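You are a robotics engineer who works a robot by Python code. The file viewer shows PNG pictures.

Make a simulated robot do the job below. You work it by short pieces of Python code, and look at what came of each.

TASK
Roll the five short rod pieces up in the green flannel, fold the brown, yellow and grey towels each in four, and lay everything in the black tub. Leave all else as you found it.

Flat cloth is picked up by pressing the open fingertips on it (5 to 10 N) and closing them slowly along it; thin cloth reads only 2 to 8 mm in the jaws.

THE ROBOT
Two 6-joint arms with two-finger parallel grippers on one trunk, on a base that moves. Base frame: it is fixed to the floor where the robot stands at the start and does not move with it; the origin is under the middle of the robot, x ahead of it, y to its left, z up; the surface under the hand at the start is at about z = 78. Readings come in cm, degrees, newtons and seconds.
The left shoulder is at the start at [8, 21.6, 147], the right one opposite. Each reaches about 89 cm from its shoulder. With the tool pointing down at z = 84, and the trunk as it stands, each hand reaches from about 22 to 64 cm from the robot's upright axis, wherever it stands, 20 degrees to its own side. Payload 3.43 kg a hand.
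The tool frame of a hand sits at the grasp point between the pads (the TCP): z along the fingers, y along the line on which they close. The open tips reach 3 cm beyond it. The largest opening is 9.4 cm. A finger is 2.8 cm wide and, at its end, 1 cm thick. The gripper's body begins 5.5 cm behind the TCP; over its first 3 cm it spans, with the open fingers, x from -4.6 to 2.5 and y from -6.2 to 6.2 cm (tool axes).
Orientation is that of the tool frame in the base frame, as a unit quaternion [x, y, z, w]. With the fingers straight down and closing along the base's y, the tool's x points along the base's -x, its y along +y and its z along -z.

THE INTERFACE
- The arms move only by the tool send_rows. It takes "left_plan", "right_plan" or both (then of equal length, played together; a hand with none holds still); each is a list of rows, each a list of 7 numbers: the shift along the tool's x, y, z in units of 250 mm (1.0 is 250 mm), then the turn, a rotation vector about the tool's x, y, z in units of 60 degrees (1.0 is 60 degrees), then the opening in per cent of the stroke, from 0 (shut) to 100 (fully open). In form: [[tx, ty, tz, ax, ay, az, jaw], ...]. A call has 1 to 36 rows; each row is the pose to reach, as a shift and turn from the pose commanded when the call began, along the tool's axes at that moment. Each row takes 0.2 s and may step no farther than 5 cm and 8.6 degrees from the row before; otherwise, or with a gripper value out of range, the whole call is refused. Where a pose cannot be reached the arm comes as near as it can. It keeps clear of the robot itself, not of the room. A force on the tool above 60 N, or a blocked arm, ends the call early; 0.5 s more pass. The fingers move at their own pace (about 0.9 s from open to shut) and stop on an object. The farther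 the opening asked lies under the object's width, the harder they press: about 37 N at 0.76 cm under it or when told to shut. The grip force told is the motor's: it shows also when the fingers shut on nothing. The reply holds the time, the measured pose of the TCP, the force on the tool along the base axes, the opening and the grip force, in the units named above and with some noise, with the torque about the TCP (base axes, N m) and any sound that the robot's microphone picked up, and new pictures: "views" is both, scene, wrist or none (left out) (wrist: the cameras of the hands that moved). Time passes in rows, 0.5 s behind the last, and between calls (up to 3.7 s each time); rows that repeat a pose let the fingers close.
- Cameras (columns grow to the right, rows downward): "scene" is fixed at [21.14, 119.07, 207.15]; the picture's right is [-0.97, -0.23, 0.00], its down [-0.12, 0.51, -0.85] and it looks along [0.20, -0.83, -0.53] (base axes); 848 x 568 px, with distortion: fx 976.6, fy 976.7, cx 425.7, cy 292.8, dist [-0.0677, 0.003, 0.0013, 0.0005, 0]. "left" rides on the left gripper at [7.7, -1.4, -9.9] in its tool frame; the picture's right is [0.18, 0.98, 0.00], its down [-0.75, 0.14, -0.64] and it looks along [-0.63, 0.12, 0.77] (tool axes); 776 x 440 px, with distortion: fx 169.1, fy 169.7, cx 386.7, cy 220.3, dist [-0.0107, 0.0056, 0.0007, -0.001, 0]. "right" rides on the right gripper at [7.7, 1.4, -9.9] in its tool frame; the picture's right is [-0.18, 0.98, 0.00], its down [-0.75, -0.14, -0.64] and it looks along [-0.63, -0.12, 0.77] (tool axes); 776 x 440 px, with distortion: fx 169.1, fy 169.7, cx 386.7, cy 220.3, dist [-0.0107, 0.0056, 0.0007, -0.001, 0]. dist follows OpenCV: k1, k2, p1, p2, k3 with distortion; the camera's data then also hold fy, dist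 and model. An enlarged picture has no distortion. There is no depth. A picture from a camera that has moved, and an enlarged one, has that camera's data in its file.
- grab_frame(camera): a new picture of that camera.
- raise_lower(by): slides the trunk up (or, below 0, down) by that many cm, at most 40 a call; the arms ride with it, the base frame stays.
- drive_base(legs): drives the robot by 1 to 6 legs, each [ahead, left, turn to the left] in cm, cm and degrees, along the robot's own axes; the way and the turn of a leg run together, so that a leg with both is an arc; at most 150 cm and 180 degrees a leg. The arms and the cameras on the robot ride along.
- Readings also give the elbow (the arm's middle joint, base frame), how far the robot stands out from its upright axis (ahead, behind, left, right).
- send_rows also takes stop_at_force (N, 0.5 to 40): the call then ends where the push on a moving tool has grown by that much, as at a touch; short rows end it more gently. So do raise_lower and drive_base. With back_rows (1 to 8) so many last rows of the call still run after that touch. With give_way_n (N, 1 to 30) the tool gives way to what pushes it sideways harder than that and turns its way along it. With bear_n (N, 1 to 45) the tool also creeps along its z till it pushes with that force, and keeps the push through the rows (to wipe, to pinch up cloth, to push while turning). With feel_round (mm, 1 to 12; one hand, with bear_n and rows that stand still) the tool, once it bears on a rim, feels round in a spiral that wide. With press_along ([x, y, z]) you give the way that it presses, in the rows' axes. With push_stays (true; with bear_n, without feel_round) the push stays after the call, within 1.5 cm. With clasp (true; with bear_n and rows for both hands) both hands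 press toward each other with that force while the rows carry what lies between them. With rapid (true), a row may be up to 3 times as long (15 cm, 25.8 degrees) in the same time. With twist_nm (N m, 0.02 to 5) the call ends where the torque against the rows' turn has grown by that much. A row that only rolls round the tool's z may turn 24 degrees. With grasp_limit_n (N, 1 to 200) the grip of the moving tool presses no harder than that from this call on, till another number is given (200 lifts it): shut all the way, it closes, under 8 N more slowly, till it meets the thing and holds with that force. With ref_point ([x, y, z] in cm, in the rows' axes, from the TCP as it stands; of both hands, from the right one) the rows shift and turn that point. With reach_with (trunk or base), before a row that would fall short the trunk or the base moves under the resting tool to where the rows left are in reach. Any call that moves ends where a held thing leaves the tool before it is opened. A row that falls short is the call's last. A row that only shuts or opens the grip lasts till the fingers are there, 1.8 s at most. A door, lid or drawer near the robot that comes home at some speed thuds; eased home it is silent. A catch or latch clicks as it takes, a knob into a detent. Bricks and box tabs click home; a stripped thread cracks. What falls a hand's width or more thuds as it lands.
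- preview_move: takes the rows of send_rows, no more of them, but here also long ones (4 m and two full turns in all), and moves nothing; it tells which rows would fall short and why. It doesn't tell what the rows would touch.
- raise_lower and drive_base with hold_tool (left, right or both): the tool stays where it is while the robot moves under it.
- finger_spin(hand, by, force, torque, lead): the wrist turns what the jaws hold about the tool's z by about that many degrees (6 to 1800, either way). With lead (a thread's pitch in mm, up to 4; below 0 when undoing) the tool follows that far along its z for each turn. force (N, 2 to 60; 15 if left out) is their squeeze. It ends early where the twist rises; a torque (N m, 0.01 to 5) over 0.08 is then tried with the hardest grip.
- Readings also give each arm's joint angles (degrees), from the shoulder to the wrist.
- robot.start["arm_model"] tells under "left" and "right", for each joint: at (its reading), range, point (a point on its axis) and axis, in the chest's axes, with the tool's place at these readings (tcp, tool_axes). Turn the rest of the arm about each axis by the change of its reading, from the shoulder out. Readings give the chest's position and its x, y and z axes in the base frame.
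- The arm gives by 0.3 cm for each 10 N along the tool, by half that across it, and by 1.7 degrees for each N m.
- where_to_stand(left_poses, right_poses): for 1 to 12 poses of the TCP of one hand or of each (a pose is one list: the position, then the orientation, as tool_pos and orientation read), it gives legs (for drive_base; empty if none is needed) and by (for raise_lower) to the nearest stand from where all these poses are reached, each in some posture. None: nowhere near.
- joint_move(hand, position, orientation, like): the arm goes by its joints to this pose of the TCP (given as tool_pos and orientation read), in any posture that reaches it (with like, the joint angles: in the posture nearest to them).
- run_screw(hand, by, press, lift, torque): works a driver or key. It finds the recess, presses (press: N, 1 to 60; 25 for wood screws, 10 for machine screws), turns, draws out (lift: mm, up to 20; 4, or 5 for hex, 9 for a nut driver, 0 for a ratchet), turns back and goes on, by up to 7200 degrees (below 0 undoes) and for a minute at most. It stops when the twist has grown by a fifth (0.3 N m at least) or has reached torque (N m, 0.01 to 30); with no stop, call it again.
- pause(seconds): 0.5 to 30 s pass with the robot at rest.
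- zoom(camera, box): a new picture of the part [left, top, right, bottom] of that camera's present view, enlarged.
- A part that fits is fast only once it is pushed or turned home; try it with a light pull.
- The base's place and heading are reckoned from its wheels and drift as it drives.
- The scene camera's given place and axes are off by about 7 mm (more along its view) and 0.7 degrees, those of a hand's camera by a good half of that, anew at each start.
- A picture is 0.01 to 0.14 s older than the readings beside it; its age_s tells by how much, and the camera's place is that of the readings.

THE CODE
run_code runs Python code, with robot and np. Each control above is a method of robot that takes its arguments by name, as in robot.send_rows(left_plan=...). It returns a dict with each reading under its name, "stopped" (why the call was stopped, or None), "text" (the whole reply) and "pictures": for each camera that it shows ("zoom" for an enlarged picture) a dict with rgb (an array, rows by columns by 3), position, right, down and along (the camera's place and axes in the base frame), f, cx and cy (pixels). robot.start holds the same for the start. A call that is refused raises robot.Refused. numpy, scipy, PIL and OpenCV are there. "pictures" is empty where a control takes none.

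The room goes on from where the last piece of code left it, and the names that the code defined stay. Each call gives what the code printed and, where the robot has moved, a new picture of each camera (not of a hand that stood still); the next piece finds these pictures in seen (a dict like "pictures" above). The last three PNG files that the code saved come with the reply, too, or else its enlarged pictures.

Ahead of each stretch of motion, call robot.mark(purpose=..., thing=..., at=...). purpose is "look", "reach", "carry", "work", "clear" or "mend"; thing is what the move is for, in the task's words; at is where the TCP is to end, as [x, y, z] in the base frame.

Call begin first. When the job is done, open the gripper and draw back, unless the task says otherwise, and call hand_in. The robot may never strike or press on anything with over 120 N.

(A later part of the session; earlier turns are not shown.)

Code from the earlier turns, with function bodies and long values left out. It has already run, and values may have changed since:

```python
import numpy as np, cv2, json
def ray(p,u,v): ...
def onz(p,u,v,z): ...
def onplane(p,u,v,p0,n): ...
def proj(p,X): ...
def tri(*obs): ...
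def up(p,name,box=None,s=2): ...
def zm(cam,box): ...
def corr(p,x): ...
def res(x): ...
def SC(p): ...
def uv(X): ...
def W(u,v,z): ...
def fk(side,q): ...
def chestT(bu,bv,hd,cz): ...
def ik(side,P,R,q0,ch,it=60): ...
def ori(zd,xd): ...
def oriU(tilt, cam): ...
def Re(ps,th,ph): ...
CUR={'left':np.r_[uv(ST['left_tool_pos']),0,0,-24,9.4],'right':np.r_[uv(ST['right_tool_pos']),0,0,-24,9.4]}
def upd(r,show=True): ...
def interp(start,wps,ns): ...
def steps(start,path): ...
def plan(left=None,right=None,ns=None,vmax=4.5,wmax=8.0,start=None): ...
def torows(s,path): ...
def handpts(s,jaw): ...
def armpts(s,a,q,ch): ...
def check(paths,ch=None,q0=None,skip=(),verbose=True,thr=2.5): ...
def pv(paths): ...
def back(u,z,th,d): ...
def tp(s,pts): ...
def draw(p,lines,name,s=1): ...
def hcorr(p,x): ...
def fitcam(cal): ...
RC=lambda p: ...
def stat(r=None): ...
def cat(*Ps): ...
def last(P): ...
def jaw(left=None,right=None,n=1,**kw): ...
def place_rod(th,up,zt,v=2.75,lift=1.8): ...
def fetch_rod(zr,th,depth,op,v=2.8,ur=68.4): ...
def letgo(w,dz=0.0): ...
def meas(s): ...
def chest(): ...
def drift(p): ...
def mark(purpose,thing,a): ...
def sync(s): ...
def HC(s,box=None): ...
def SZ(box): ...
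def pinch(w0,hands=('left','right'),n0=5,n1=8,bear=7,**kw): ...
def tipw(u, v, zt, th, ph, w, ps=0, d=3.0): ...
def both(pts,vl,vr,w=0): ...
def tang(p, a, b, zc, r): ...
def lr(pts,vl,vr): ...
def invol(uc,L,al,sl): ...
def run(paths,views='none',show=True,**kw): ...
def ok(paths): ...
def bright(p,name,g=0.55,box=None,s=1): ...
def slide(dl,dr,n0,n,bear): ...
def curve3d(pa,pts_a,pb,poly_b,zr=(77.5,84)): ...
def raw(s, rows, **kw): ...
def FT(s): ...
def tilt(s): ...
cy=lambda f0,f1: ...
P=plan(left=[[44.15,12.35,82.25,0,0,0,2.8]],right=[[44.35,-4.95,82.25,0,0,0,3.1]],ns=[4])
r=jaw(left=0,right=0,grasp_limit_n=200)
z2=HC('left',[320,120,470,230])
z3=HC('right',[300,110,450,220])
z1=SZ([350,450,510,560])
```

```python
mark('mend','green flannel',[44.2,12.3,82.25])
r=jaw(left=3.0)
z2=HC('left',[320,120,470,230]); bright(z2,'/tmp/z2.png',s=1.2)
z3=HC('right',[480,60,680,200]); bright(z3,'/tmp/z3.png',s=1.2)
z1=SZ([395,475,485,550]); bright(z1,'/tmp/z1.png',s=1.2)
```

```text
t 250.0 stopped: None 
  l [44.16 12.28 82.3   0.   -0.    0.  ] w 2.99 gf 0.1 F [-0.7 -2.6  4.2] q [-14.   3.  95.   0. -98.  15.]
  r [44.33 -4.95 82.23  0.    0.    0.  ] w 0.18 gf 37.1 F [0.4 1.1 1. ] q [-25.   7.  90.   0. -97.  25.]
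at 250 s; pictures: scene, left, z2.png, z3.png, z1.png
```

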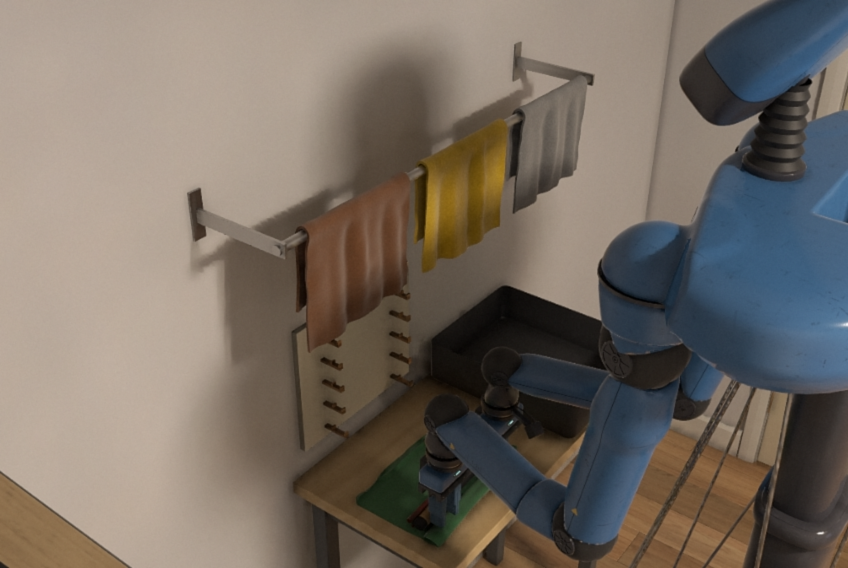

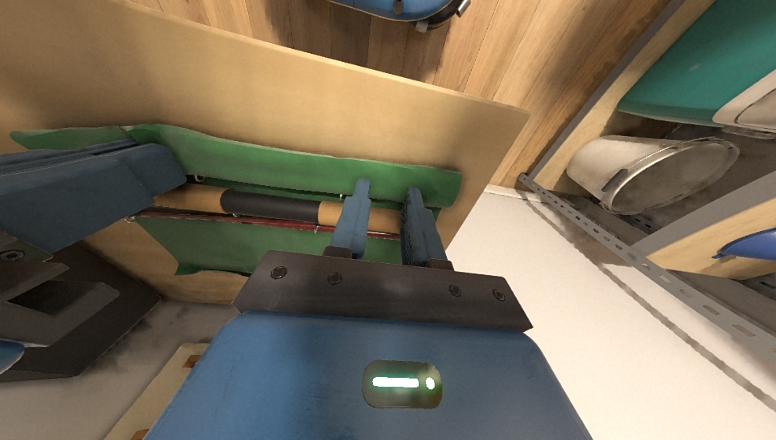

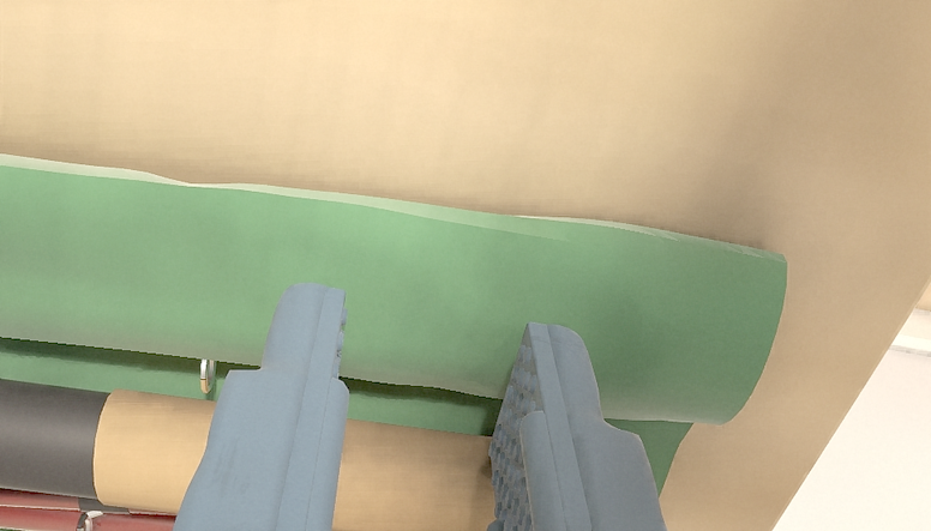

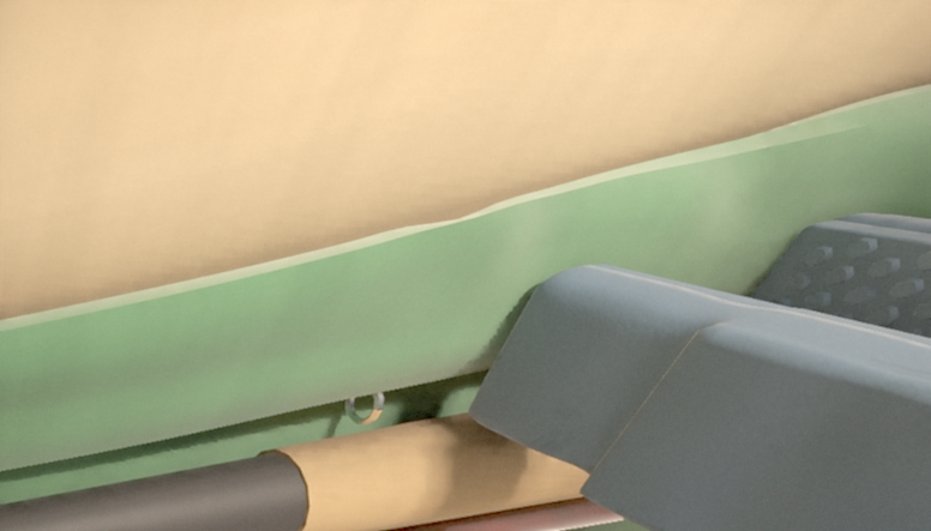

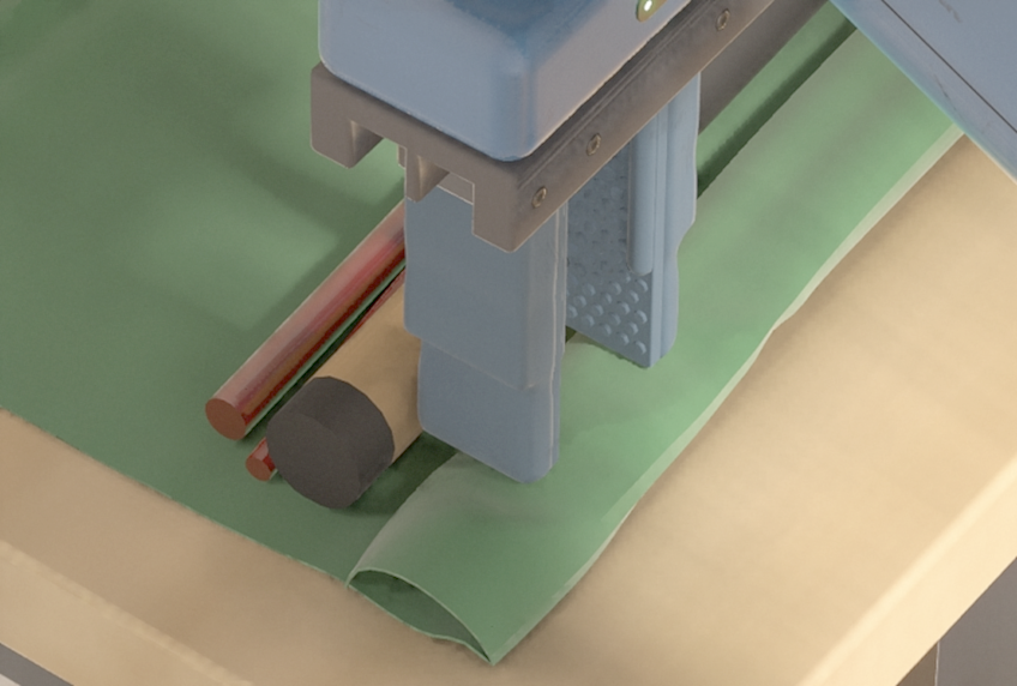

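```python
z=SZ([350,450,510,560])
for nm,(a,b),zz in [('r2',(502,540),78.5),('r3',(532,543),78.6),('r4',(377,438),78.7),('r1',(399,472),78.45),('h',(447,461),79.3)]:
    X=onz(z,a/1.2,b/1.2,zz); print(nm,np.round(X,2))
print(FT('left'),FT('right'))
print(onz(z,1,1,78))
import dis
dis.dis(FT); dis.dis(cy); dis.dis(raw)
```

```text
r2 [47.15 -2.06 78.5 ]
r3 [46.27 -2.06 78.6 ]
r4 [51.56 -4.92 78.7 ]
r1 [50.67 -4.   78.45]
h [49.23 -3.94 79.3 ]
(array([ 0.71, -2.61, -4.2 ]), array([-0.22,  0.01, -0.06])) (array([-0.36,  1.15, -1.  ]), array([0.23, 0.34, 0.09]))
[ 68.05 -21.41  78.  ]
  5           RESUME                   0

  6           LOAD_GLOBAL              1 (meas + NULL)
              LOAD_FAST                0 (s)
              CALL                     1
              LOAD_CONST               1 (1)
              BINARY_SUBSCR
              STORE_FAST_LOAD_FAST    17 (R_, R_)
              LOAD_ATTR                2 (T)
              LOAD_GLOBAL              4 (DRR)
              LOAD_GLOBAL              6 (np)
              LOAD_ATTR                9 (array + NULL|self)
              LOAD_GLOBAL             10 (ST)
              LOAD_FAST                0 (s)
              LOAD_CONST               2 ('_wrist_force')
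              BINARY_OP                0 (+)
              BINARY_SUBSCR
              CALL                     1
              BINARY_OP                4 (@)
              BINARY_OP                4 (@)
              LOAD_FAST                1 (R_)
              LOAD_ATTR                2 (T)
              LOAD_GLOBAL              4 (DRR)
              LOAD_GLOBAL              6 (np)
              LOAD_ATTR                9 (array + NULL|self)
              LOAD_GLOBAL             10 (ST)
              LOAD_FAST                0 (s)
              LOAD_CONST               3 ('_torque')
              BINARY_OP                0 (+)
              BINARY_SUBSCR
              CALL                     1
              BINARY_OP                4 (@)
              BINARY_OP                4 (@)
              BUILD_TUPLE              2
              RETURN_VALUE
  8           RESUME                   0
              LOAD_FAST                1 (f1)
              LOAD_CONST               1 (1)
              BINARY_SUBSCR
              LOAD_CONST               2 (0)
              BINARY_SUBSCR
              LOAD_FAST                0 (f0)
              LOAD_CONST               1 (1)
              BINARY_SUBSCR
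              LOAD_CONST               2 (0)
              BINARY_SUBSCR
              BINARY_OP               10 (-)
              LOAD_CONST               3 (0.03)
              LOAD_FAST                1 (f1)
              LOAD_CONST               2 (0)
              BINARY_SUBSCR
              LOAD_CONST               1 (1)
              BINARY_SUBSCR
              LOAD_FAST                0 (f0)
              LOAD_CONST               2 (0)
              BINARY_SUBSCR
              LOAD_CONST               1 (1)
              BINARY_SUBSCR
              BINARY_OP               10 (-)
              BINARY_OP                5 (*)
              BINARY_OP                0 (+)
              LOAD_FAST                1 (f1)
              LOAD_CONST               2 (0)
              BINARY_SUBSCR
              LOAD_CONST               4 (2)
              BINARY_SUBSCR
              LOAD_FAST                0 (f0)
              LOAD_CONST               2 (0)
              BINARY_SUBSCR
              LOAD_CONST               4 (2)
              BINARY_SUBSCR
              BINARY_OP               10 (-)
              BINARY_OP               11 (/)
              LOAD_CONST               5 (100)
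              BINARY_OP                5 (*)
              RETURN_VALUE
   2           RESUME                   0

   3           LOAD_FAST                1 (rows)
               LOAD_CONST               1 (-1)
               BINARY_SUBSCR
               LOAD_CONST               2 (6)
               BINARY_SUBSCR
               LOAD_GLOBAL              0 (CUR)
               LOAD_FAST                0 (s)
               BINARY_SUBSCR
               LOAD_CONST               2 (6)
               STORE_SUBSCR

   4           LOAD_GLOBAL              3 (upd + NULL)
               LOAD_GLOBAL              4 (robot)
               LOAD_ATTR                6 (send_rows)
               PUSH_NULL
               LOAD_CONST              15 (())
               BUILD_MAP                0
               LOAD_FAST                0 (s)
               LOAD_CONST               3 ('_plan')
               BINARY_OP                0 (+)
               LOAD_FAST                1 (rows)
               GET_ITER
               LOAD_FAST_AND_CLEAR      3 (r)
               SWAP                     2
       L1:     BUILD_LIST               0
               SWAP                     2
               GET_ITER
       L2:     FOR_ITER                56 (to L3)
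               STORE_FAST_LOAD_FAST    51 (r, r)
               LOAD_CONST               4 (0)
               BINARY_SUBSCR
               LOAD_CONST               5 (25)
               BINARY_OP               11 (/)
               LOAD_FAST                3 (r)
               LOAD_CONST               6 (1)
               BINARY_SUBSCR
               LOAD_CONST               5 (25)
               BINARY_OP               11 (/)
               LOAD_FAST                3 (r)
               LOAD_CONST               7 (2)
               BINARY_SUBSCR
               LOAD_CONST               5 (25)
               BINARY_OP               11 (/)
               LOAD_FAST                3 (r)
               LOAD_CONST               8 (3)
               BINARY_SUBSCR
               LOAD_CONST               9 (60)
               BINARY_OP               11 (/)
               LOAD_FAST                3 (r)
               LOAD_CONST              10 (4)
               BINARY_SUBSCR
               LOAD_CONST               9 (60)
               BINARY_OP               11 (/)
               LOAD_FAST                3 (r)
               LOAD_CONST              11 (5)
               BINARY_SUBSCR
               LOAD_CONST               9 (60)
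               BINARY_OP               11 (/)
               LOAD_FAST                3 (r)
               LOAD_CONST               2 (6)
               BINARY_SUBSCR
               LOAD_CONST              12 (9.4)
               BINARY_OP               11 (/)
               LOAD_CONST              13 (100)
               BINARY_OP                5 (*)
               BUILD_LIST               7
               LIST_APPEND              2
               JUMP_BACKWARD           58 (to L2)
       L3:     END_FOR
               POP_TOP
       L4:     SWAP                     2
               STORE_FAST               3 (r)
               BUILD_MAP                1
               DICT_MERGE               1
               LOAD_FAST                2 (kw)
               DICT_MERGE               1
               CALL_FUNCTION_EX         1
               LOAD_CONST              14 (False)
               CALL                     2
               RETURN_VALUE

  --   L5:     SWAP                     2
               POP_TOP

   4           SWAP                     2
               STORE_FAST               3 (r)
               RERAISE                  0
ExceptionTable:
  L1 to L4 -> L5 [9]
at 250 s; pictures: 316_zoom.png
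```

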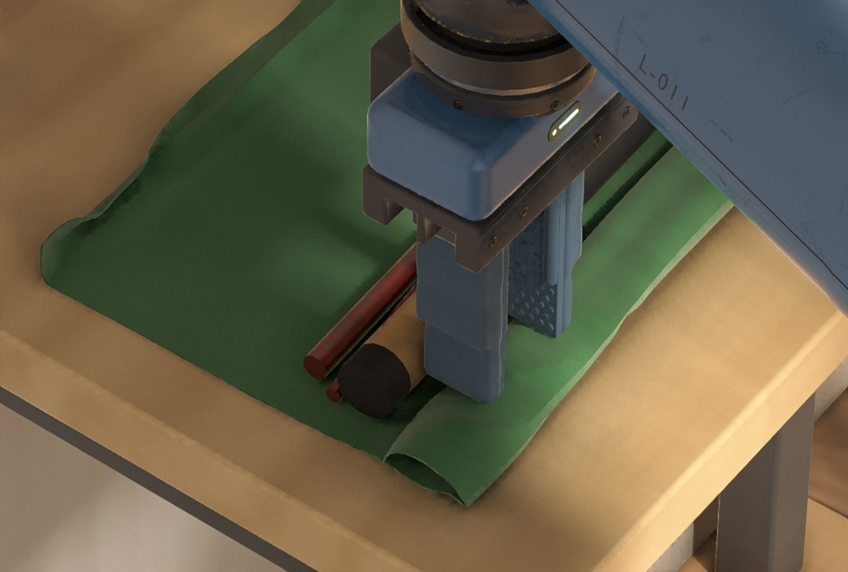

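```python
mark('mend','green flannel',[44.2,12.3,82.1])
f0=FT('left')
r=raw('left',[[0,0,0,0,0,0,3.0]]*5,bear_n=8,push_stays=True)
f1=FT('left'); print(f0,f1,cy(f0,f1))
z2=HC('left',[320,120,470,230]); bright(z2,'/tmp/z2.png',s=1.2)
```

```text
(array([ 0.71, -2.61, -4.2 ]), array([-0.22,  0.01, -0.06])) (array([ 1.16, -2.89, -9.9 ]), array([-0.26,  0.02, -0.04])) 0.7000053684729416
at 251 s; pictures: scene, z2.png
```

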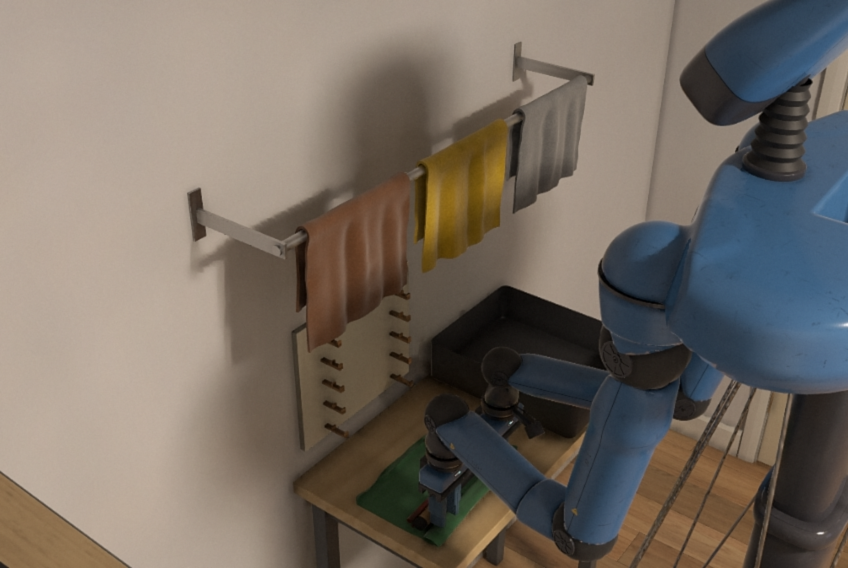

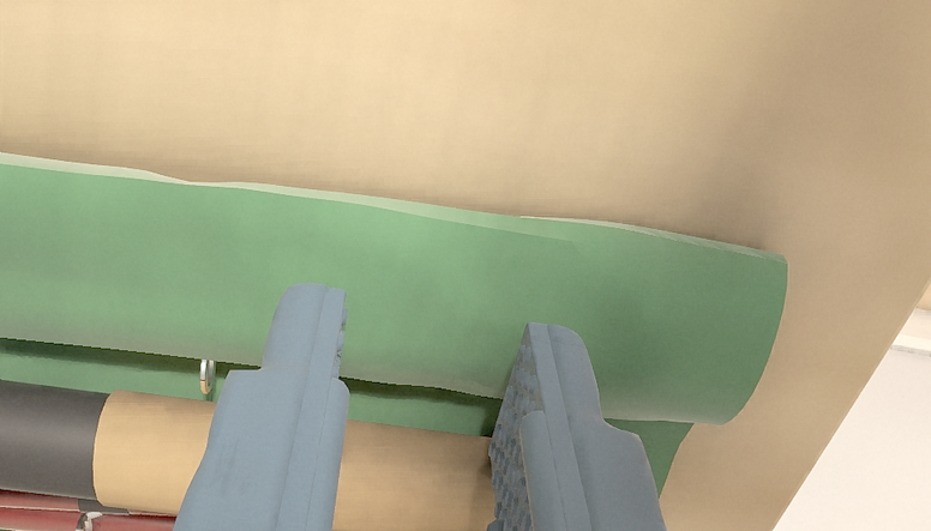

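```python
rows=[[0,-0.9*k/8,0,-0.5*min(1,k/2),0,0,3.0*(1-k/8)] for k in range(1,9)]+[[0,-0.9,0,-0.5,0,0,0]]*2
r=raw('left',rows,bear_n=8)
stat()
z2=HC('left',[320,120,470,230]); bright(z2,'/tmp/z2.png',s=1.2)
z1=SZ([395,475,485,550]); bright(z1,'/tmp/z1.png',s=1.2)
```

```text
l [44.21 11.42 82.28  0.   -0.    0.  ] w 0.21 gf 9.5 F [-0.6 -1.9  8.1] q [-16.   3.  95.  -0. -98.  16.]
  r [44.3  -4.89 82.24  0.    0.    0.  ] w 0.18 gf 37.1 F [0.4 2.9 0.6] q [-25.   7.  90.   0. -97.  25.]
at 254 s; pictures: scene, left, z2.png, z1.png
```

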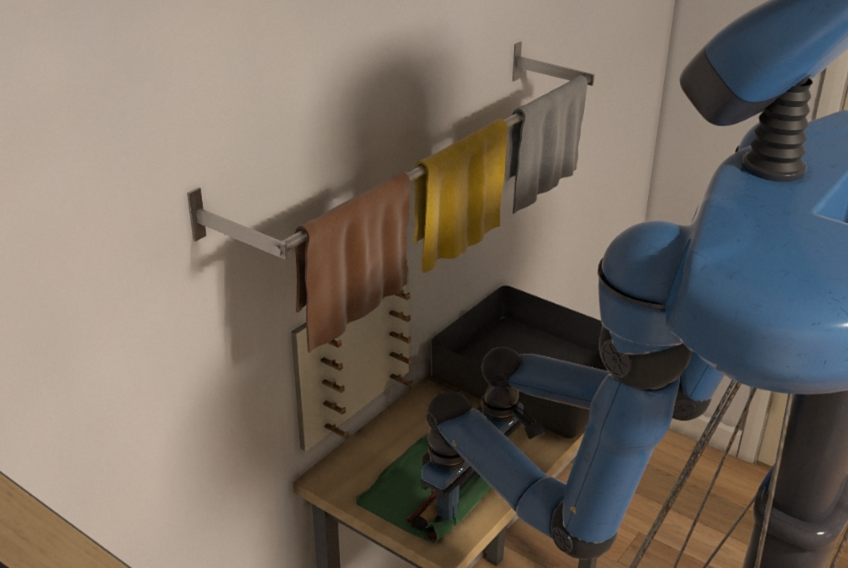

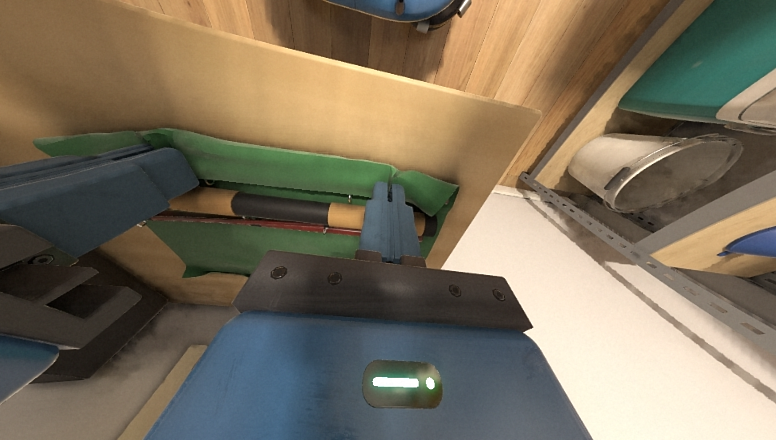

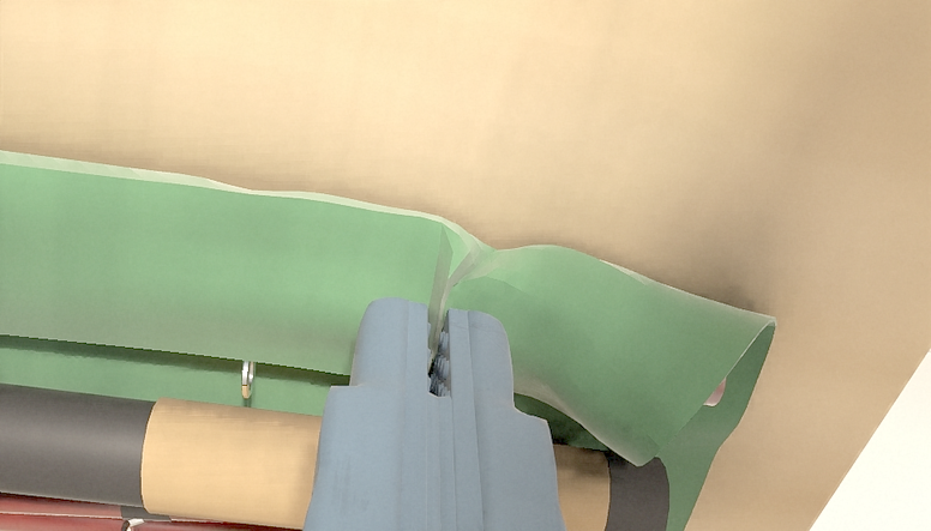

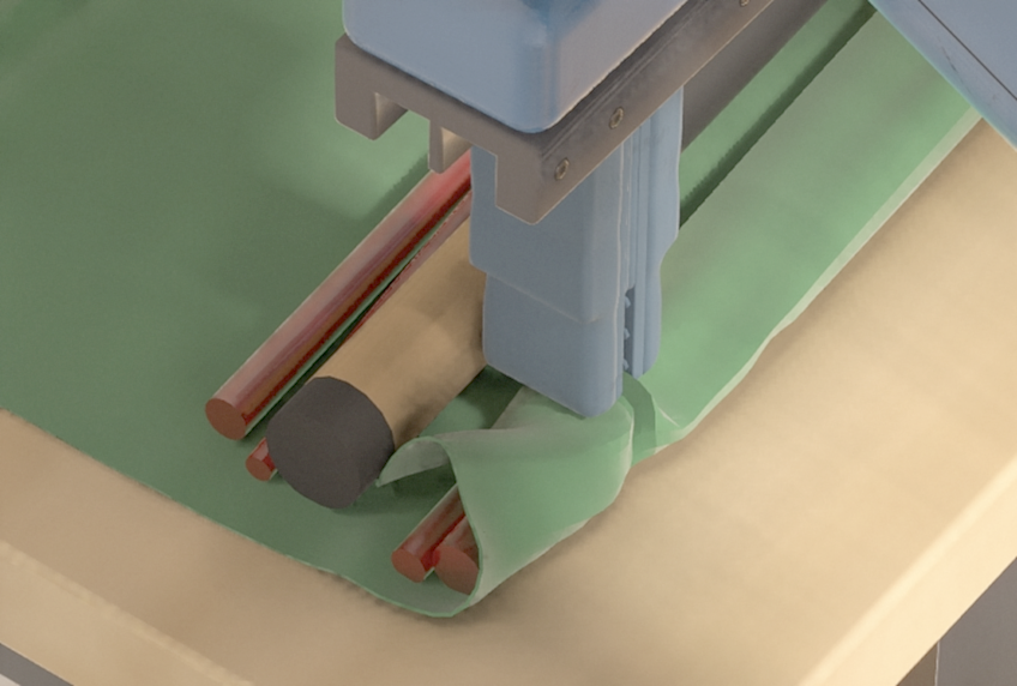

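```python
sync() if sync.__code__.co_argcount==0 else [sync(s) for s in ('left','right')]
CUR['left'][6]=0; CUR['right'][6]=0
vl,vr=11.42,-4.85
pts=[(44.3,44.4,80.6,0,0),(45.3,45.4,81.8,0,0),(47.5,47.6,82.2,-4,0),(50.3,50.4,81.9,-10,0)]
L,R=lr(pts,vl,vr) if isinstance(lr(pts,vl,vr),tuple) else (None,None)
print(lr(pts,vl,vr))
```

```text
{'left': [[np.float64(44.3), np.float64(11.42), np.float64(83.6), 0, 0, 90, 0], [np.float64(45.3), np.float64(11.42), np.float64(84.8), 0, 0, 90, 0], [np.float64(47.70926942123238), np.float64(11.42), np.float64(85.19269215077948), 0, -4, 90, 0], [np.float64(50.82094453300079), np.float64(11.42), np.float64(84.85442325903664), 0, -10, 90, 0]], 'right': [[np.float64(44.4), np.float64(-4.85), np.float64(83.6), 0, 0, -90, 0], [np.float64(45.4), np.float64(-4.85), np.float64(84.8), 0, 0, -90, 0], [np.float64(47.80926942123238), np.float64(-4.85), np.float64(85.19269215077948), 0, -4, -90, 0], [np.float64(50.92094453300079), np.float64(-4.85), np.float64(84.85442325903664), 0, -10, -90, 0]]}
at 254 s; pictures: none, as the robot has not moved
```

```python
def lr0(pts,vl,vr):
    return dict(left=[tipw(a,vl,z,t,0,w) for a,b,z,t,w in pts],right=[tipw(b,vr,z,t,0,w) for a,b,z,t,w in pts])
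print(CUR)
D=lr0(pts,vl,vr)
P=plan(**D,ns=[2,2,3,4]); check(P)
mark('work','green flannel',D['left'][-1][:3])
r=run(P)
z2=HC('left'); bright(z2,'/tmp/z2.png',s=1.5,box=None)
z3=HC('right'); bright(z3,'/tmp/z3.png',s=1.5)
z1=SZ([370,460,490,550]); bright(z1,'/tmp/z1.png',s=1.2)
```

```text
{'left': array([44.21, 11.42, 82.28,  0.  , -0.  ,  0.  ,  0.  ]), 'right': array([44.3 , -4.89, 82.24,  0.  ,  0.  ,  0.  ,  0.  ])}
left 11 rows; ik err 0.01 @ 1 qmin [ -15.    3.   77.    0. -106.   13.] qmax [-12.  19.  97.   2. -99.  16.] dq 4.0 {'table': (1.8, 0, 0)}
right 11 rows; ik err 0.01 @ 10 qmin [ -25.    7.   72.    0. -104.   20.] qmax [-20.  23.  93.   3. -98.  25.] dq 4.0 {'table': (1.8, 0, 0)}
 arm gap 3.9 @ 4
t 256.1 stopped: None 
  l [50.76 11.41 84.57  0.02 -9.75 -0.14] w 0.21 gf 9.3 F [ 0.8 -3.5 -0.2] q [ -12.   19.   77.    2. -106.   13.]
  r [ 51.05  -4.92  84.86  -0.57 -10.13  -0.39] w 0.18 gf 36.3 F [-0.3  2.6 -0.4] q [ -20.   23.   72.    4. -104.   20.]
at 256 s; pictures: scene, right, left, z2.png, z3.png, z1.png
```

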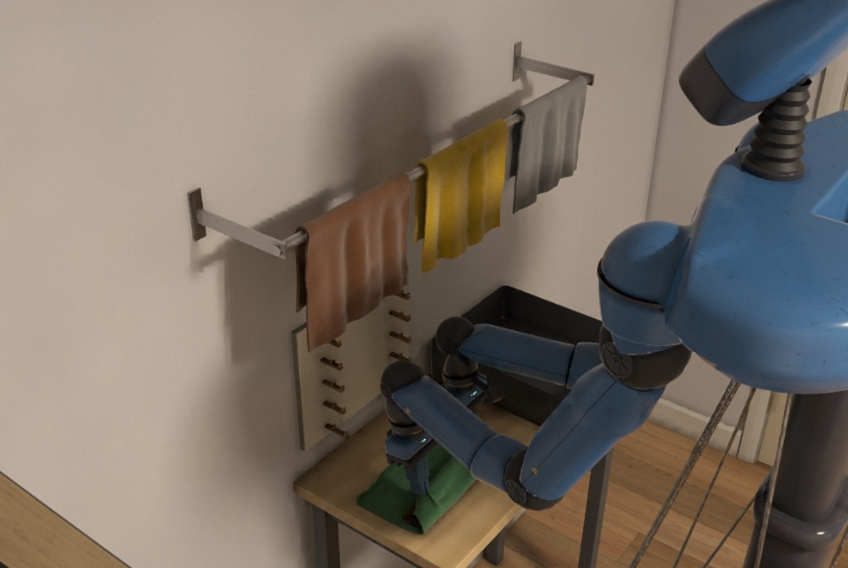

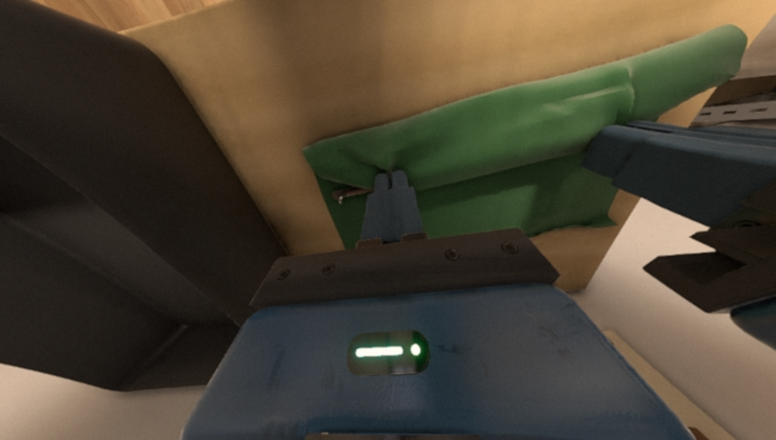

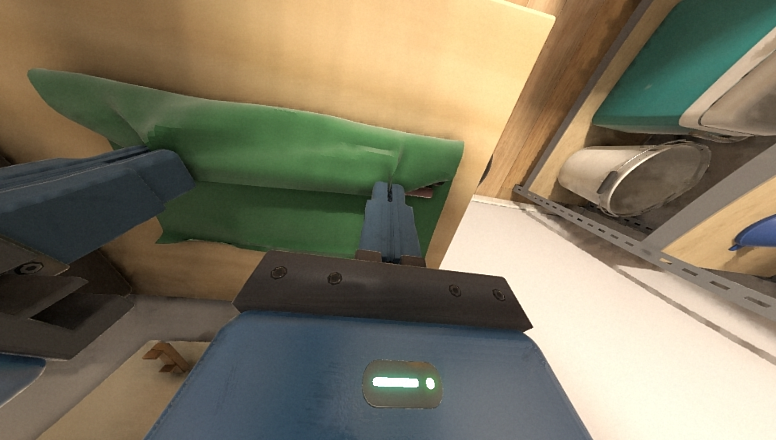

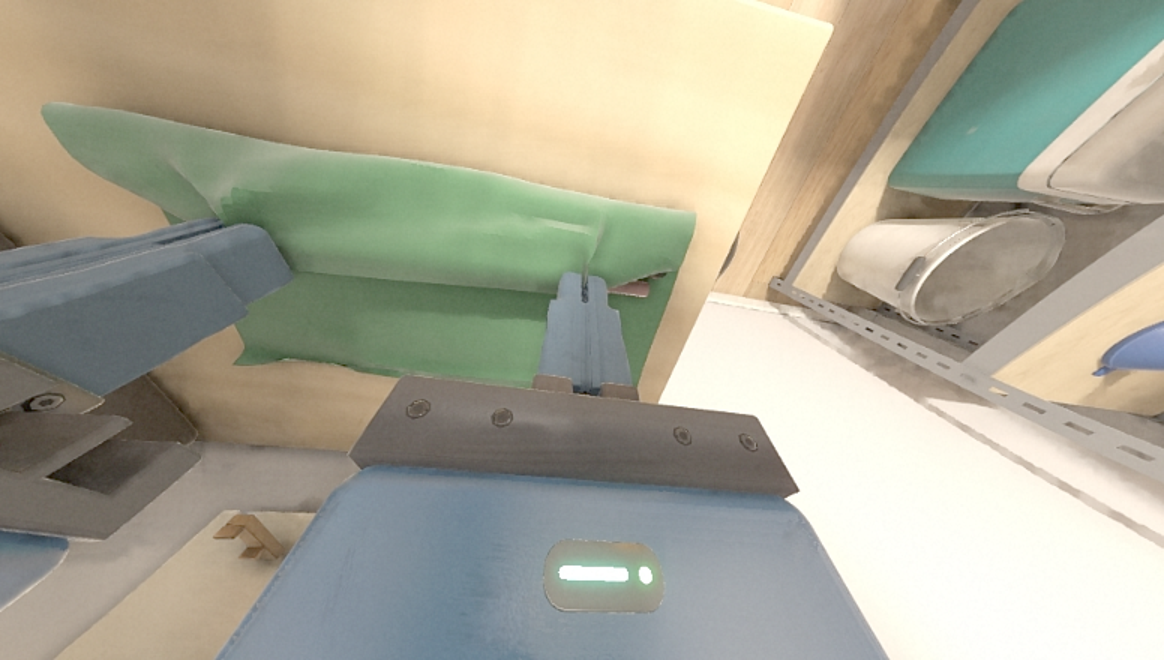

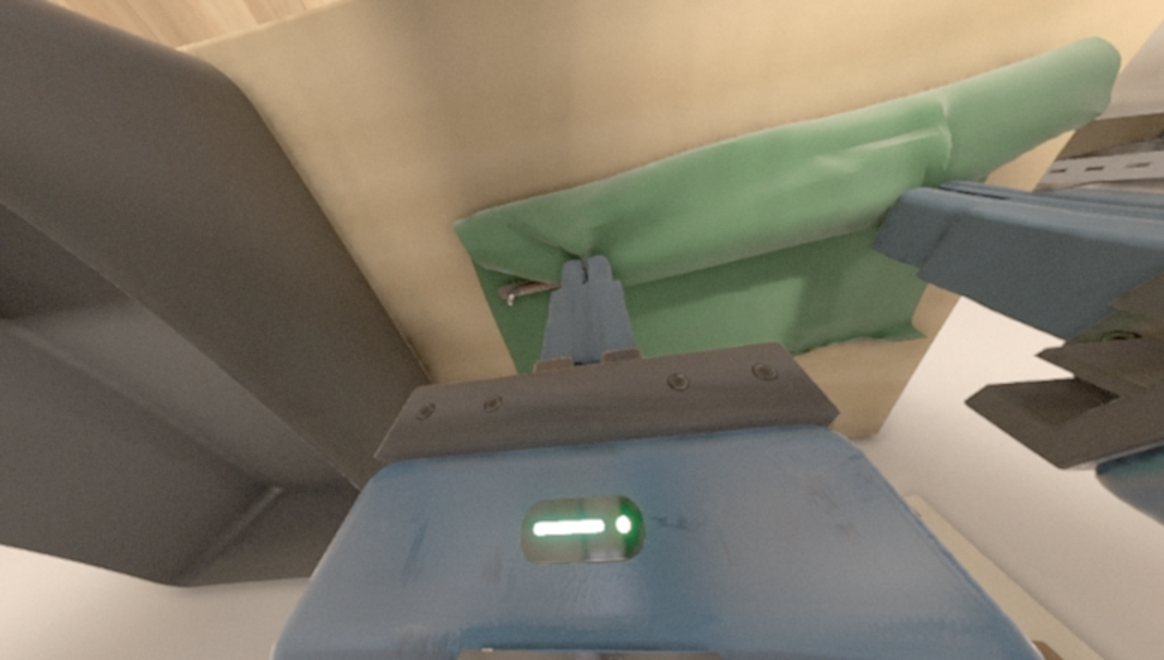

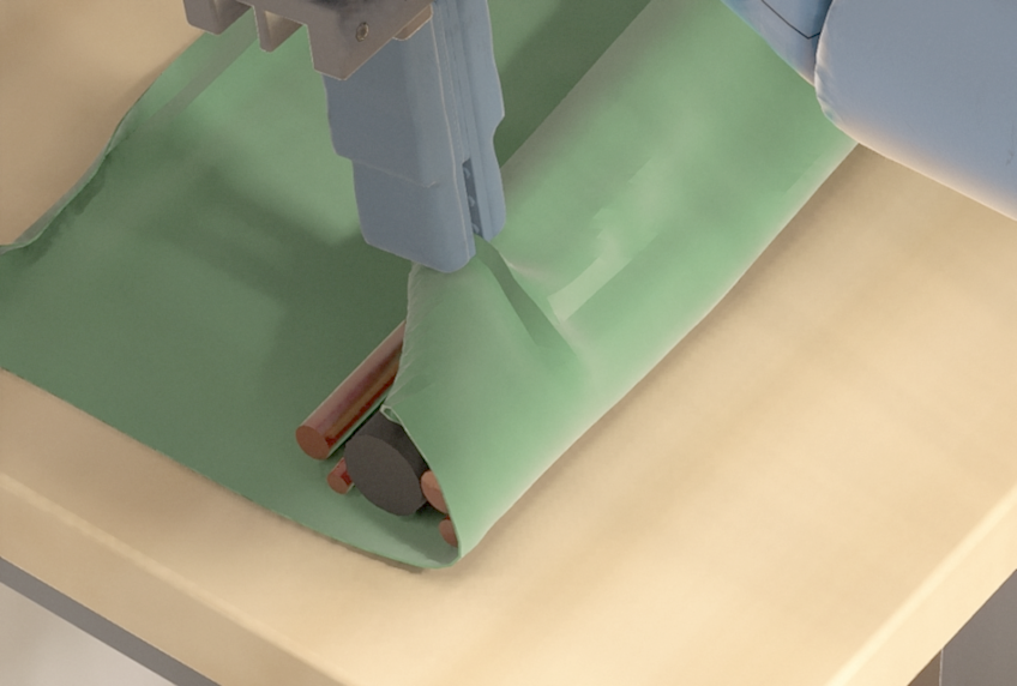

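```python
def onv(p,a,b,v):
    o,d=ray(p,a,b); n=W(0,1,0)-W(0,0,0); t=(v-np.dot(o-W(0,0,0),n))/np.dot(d,n); return uv(o+t*d)
def onzz(p,a,b,z): return uv(onz(p,a,b,z))
def onu(p,a,b,u):
    o,d=ray(p,a,b); n=W(1,0,0)-W(0,0,0); t=(u-np.dot(o-W(0,0,0),n))/np.dot(d,n); return uv(o+t*d)
for nm,(a,b) in dict(r4=(313,441),r1=(339,481),h=(385,467),r3=(434,490),r2=(449,533),corner=(386,410),edge=(412,265)).items():
    print(nm,np.round(onv(z1,a/1.2,b/1.2,16.9),2))
print('edge at finger',np.round(onv(z1,412/1.2,265/1.2,12.5),2))
print('corner', [np.round(onv(z1,386/1.2,410/1.2,v),2) for v in (15.5,16,16.5,17)])
print(np.round(uv(tri((z1,386/1.2,410/1.2),(z2,668/1.5,272/1.5))[0]),2))
print('right rod end',np.round(onzz(z3,503/1.5,292/1.5,78.7),2))
print('left rod end',np.round(onzz(z2,648/1.5,289/1.5,78.7),2))
print('edge mid',np.round(uv(tri((z2,420/1.5,282/1.5),(z3,760/1.5,250/1.5))[0]),2))
print('far corners',np.round(onzz(z2,235/1.5,362/1.5,78.2),2),np.round(onzz(z3,925/1.5,337/1.5,78.2),2))
print('near', [np.round(onzz(z1,a/1.2,b/1.2,78.6),2) for a,b in [(460,556),(600,425),(750,275),(857,148)]])
```

```text
r4 [49.83 16.9  79.22]
r1 [49.04 16.9  78.39]
h [47.66 16.9  79.7 ]
r3 [46.2  16.9  79.85]
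r2 [45.75 16.9  78.72]
corner [47.64 16.9  81.57]
edge [46.91 16.9  86.62]
edge at finger [50.24 12.5  81.34]
corner [array([48.71, 15.5 , 79.82]), array([48.33, 16.  , 80.44]), array([47.95, 16.5 , 81.07]), array([47.57, 17.  , 81.69])]
[48.13 16.41 80.96]
right rod end [ 51.43 -11.42  78.7 ]
left rod end [50.19 16.46 78.7 ]
edge mid [50.22  3.42 83.22]
far corners [ 62.26 -14.76  78.2 ] [61.09 20.07 78.2 ]
near [array([45.17, 17.23, 78.6 ]), array([45.08, 11.77, 78.6 ]), array([45.17,  5.39, 78.6 ]), array([45.65,  0.05, 78.6 ])]
at 256 s; pictures: none, as the robot has not moved
```

```python
pts=[(52.3,52.5,81.6,-14,0),(53.7,54.0,80.5,-18,0)]
D=lr0(pts,vl,vr)
P=plan(**D,ns=[3,3]); check(P)
mark('work','green flannel',D['left'][-1][:3])
r=run(P)
z2=HC('left',[60,20,520,280]); bright(z2,'/tmp/z2.png',s=1.5,box=None)
z3=HC('right',[280,0,776,280]); bright(z3,'/tmp/z3.png',s=1.5)
z1=SZ([350,455,470,545]); bright(z1,'/tmp/z1.png',s=1.2)
```

```text
left 6 rows; ik err 0.0 @ 4 qmin [ -12.   20.   52.    2. -106.   11.] qmax [ -11.   32.   75.    3. -102.   13.] dq 6.0 {'table': (2.1, 5, 0), 'pegL': (1.1, 5, 66)}
right 6 rows; ik err 0.0 @ 4 qmin [ -20.   24.   43.    4. -104.   17.] qmax [-18.  38.  69.   5. -98.  20.] dq 7.0 {'table': (2.1, 5, 0), 'pegR': (1.0, 5, 66)}
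 arm gap 3.9 @ 2
t 257.9 stopped: None 
  l [ 54.66  11.47  83.35   0.01 -18.12   0.18] w 0.21 gf 10.0 F [ 0.3 -4.3  0.7] q [ -11.   32.   52.    3. -102.   11.]
  r [ 54.87  -4.89  83.33   0.16 -18.12  -0.04] w 0.18 gf 37.0 F [-1.1  3.3 -0.9] q [-18.  38.  43.   5. -98.  17.]
at 258 s; pictures: scene, right, left, z2.png, z3.png, z1.png
```

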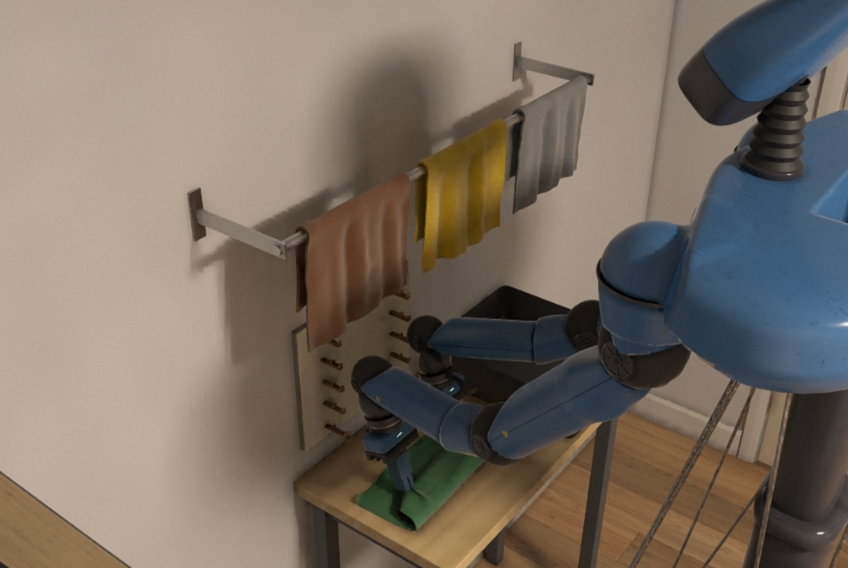

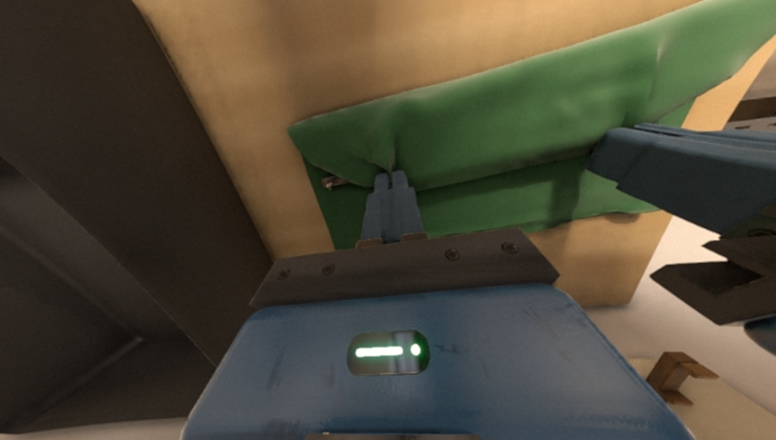

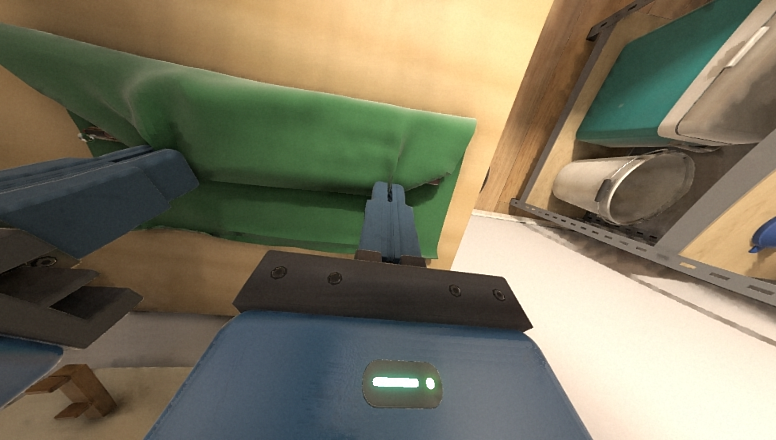

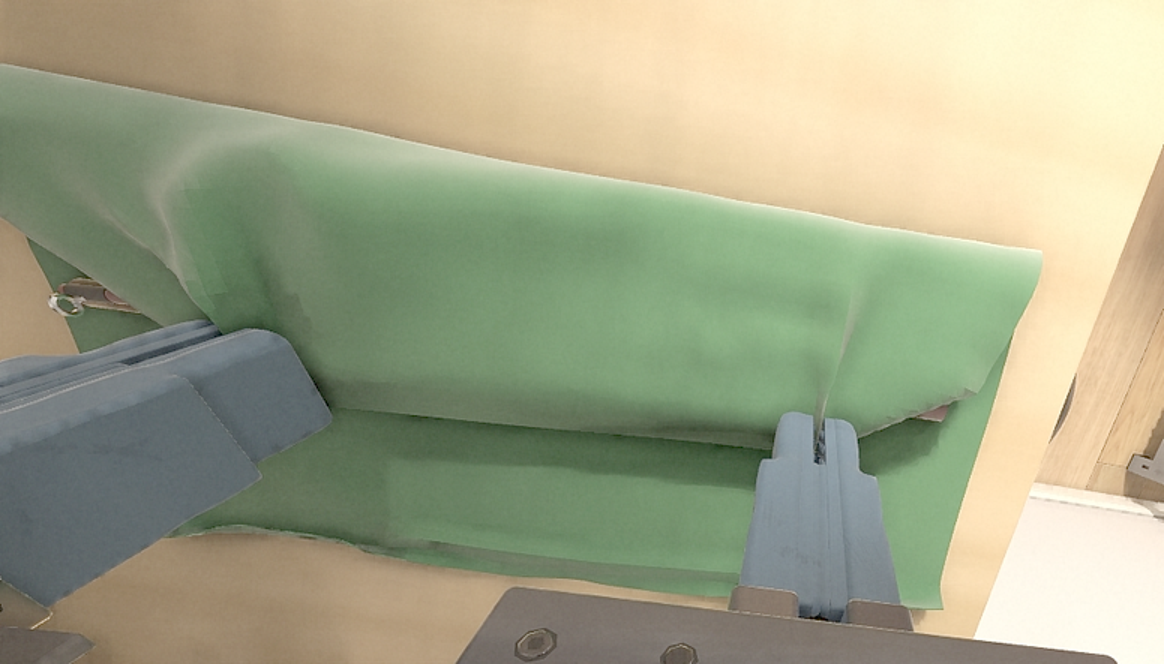

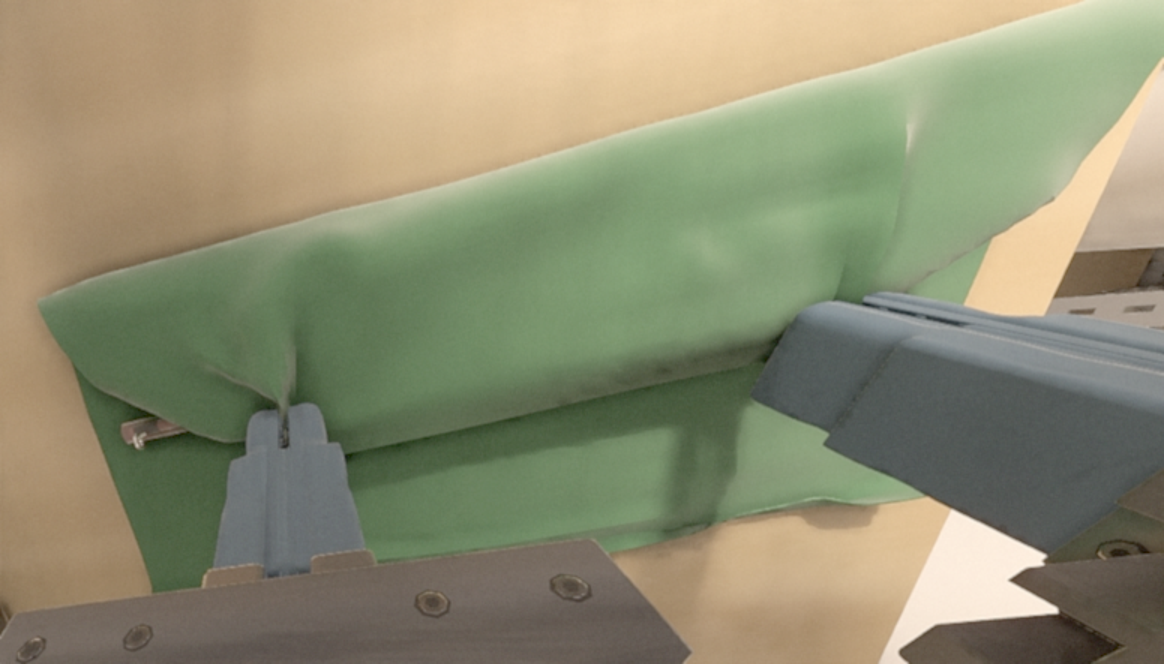

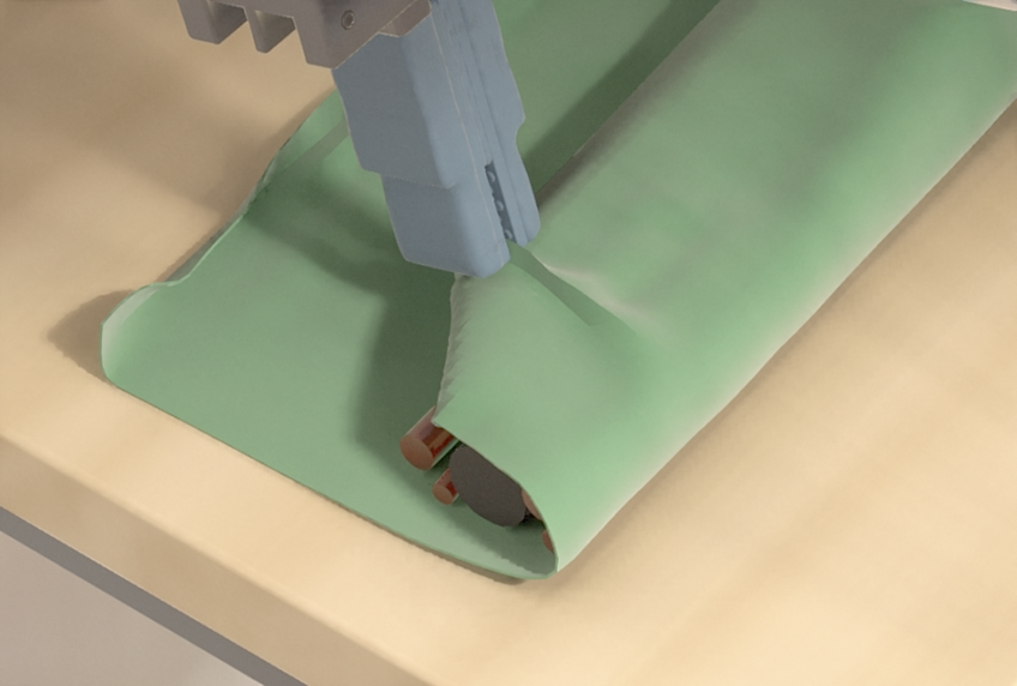

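```python
for nm,(a,b) in dict(r4=(417,452),r1=(444,491),h=(488,486),r3=(536,503),r2=(553,541),corner=(436,420)).items():
    print(nm,np.round(onv(z1,a/1.2,b/1.2,16.5),2))
print('edge at finger',np.round(onv(z1,455/1.2,277/1.2,12.5),2))
print('corner',np.round(uv(tri((z1,436/1.2,420/1.2),(z2,976/1.5,390/1.5))[0]),2))
print('right rod end',np.round(uv(tri((z3,125/1.5,432/1.5),(z2,60/1.5,285/1.5))[0]),2),np.round(onzz(z3,125/1.5,432/1.5,78.7),2))
print('right tip ring',np.round(uv(tri((z3,139/1.5,441/1.5),(z2,65/1.5,303/1.5))[0]),2))
print('left rod end',np.round(uv(tri((z2,945/1.5,412/1.5),(z1,417/1.2,452/1.2))[0]),2))
print('far corner L',np.round(onzz(z1,108/1.2,378/1.2,78.2),2), np.round(onzz(z2,940/1.5,608/1.5,78.6),2))
print('near', [np.round(onzz(z1,a/1.2,b/1.2,78.6),2) for a,b in [(557,568),(700,432),(850,272),(1010,110)]])
print('near R',[np.round(onzz(z3,a/1.5,b/1.5,79),2) for a,b in [(40,300),(330,215),(700,110)]])
```

```text
r4 [51.61 16.5  78.7 ]
r1 [50.78 16.5  77.91]
h [49.44 16.5  78.9 ]
r3 [47.99 16.5  79.23]
r2 [47.48 16.5  78.3 ]
corner [51.02 16.5  80.11]
edge at finger [53.59 12.5  80.24]
corner [50.87 16.68 80.34]
right rod end [ 52.72 -11.29  79.51] [ 52.85 -11.66  78.7 ]
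right tip ring [ 53.1  -10.62  80.04]
left rod end [51.8  16.45 78.6 ]
far corner L [59.46 18.76 78.2 ] [60.56 18.88 78.6 ]
near [array([46.69, 17.37, 78.6 ]), array([46.68, 11.71, 78.6 ]), array([47.01,  5.01, 78.6 ]), array([47.21, -2.27, 78.6 ])]
near R [array([ 47.81, -13.1 ,  79.  ]), array([47.25, -2.63, 79.  ]), array([46.76,  8.12, 79.  ])]
at 258 s; pictures: none, as the robot has not moved
```

```python
pts=[(54.15,54.7,79.6,-8,0),(54.15,54.7,78.6,0,0),(52.6,53.0,78.6,0,0)]
D=lr0(pts,vl,vr)
P=plan(**D,ns=[3,3,4]); check(P)
mark('work','green flannel',D['left'][-1][:3])
r=run(P)
z2=HC('left',[60,20,520,280]); bright(z2,'/tmp/z2.png',s=1.5,box=None)
z3=HC('right',[280,0,776,280]); bright(z3,'/tmp/z3.png',s=1.5)
z1=SZ([350,455,470,545]); bright(z1,'/tmp/z1.png',s=1.2)
```

```text
left 10 rows; ik err 0.0 @ 7 qmin [ -13.   16.   55.   -0. -102.   11.] qmax [-11.  31.  76.   3. -91.  13.] dq 5.0 {'table': (0.6, 9, 0), 'pegL': (1.7, 0, 66)}
right 10 rows; ik err 0.01 @ 7 qmin [-21.  21.  46.   0. -97.  17.] qmax [-18.  36.  70.   5. -89.  20.] dq 6.0 {'table': (0.6, 9, 0), 'pegR': (1.6, 0, 66)}
 arm gap 3.9 @ 9
t 260.1 stopped: None 
  l [52.59 11.42 81.66  0.   -0.11 -0.15] w 0.18 gf 10.0 F [ 1.9 -3.1  3.1] q [-13.  16.  76.   0. -93.  13.]
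  r [53.19 -4.77 81.94 -0.01  0.25  0.19] w 0.18 gf 37.3 F [2.5 0.9 7.1] q [-21.  21.  70.  -0. -91.  21.]
at 260 s; pictures: scene, right, left, z2.png, z3.png, z1.png
```

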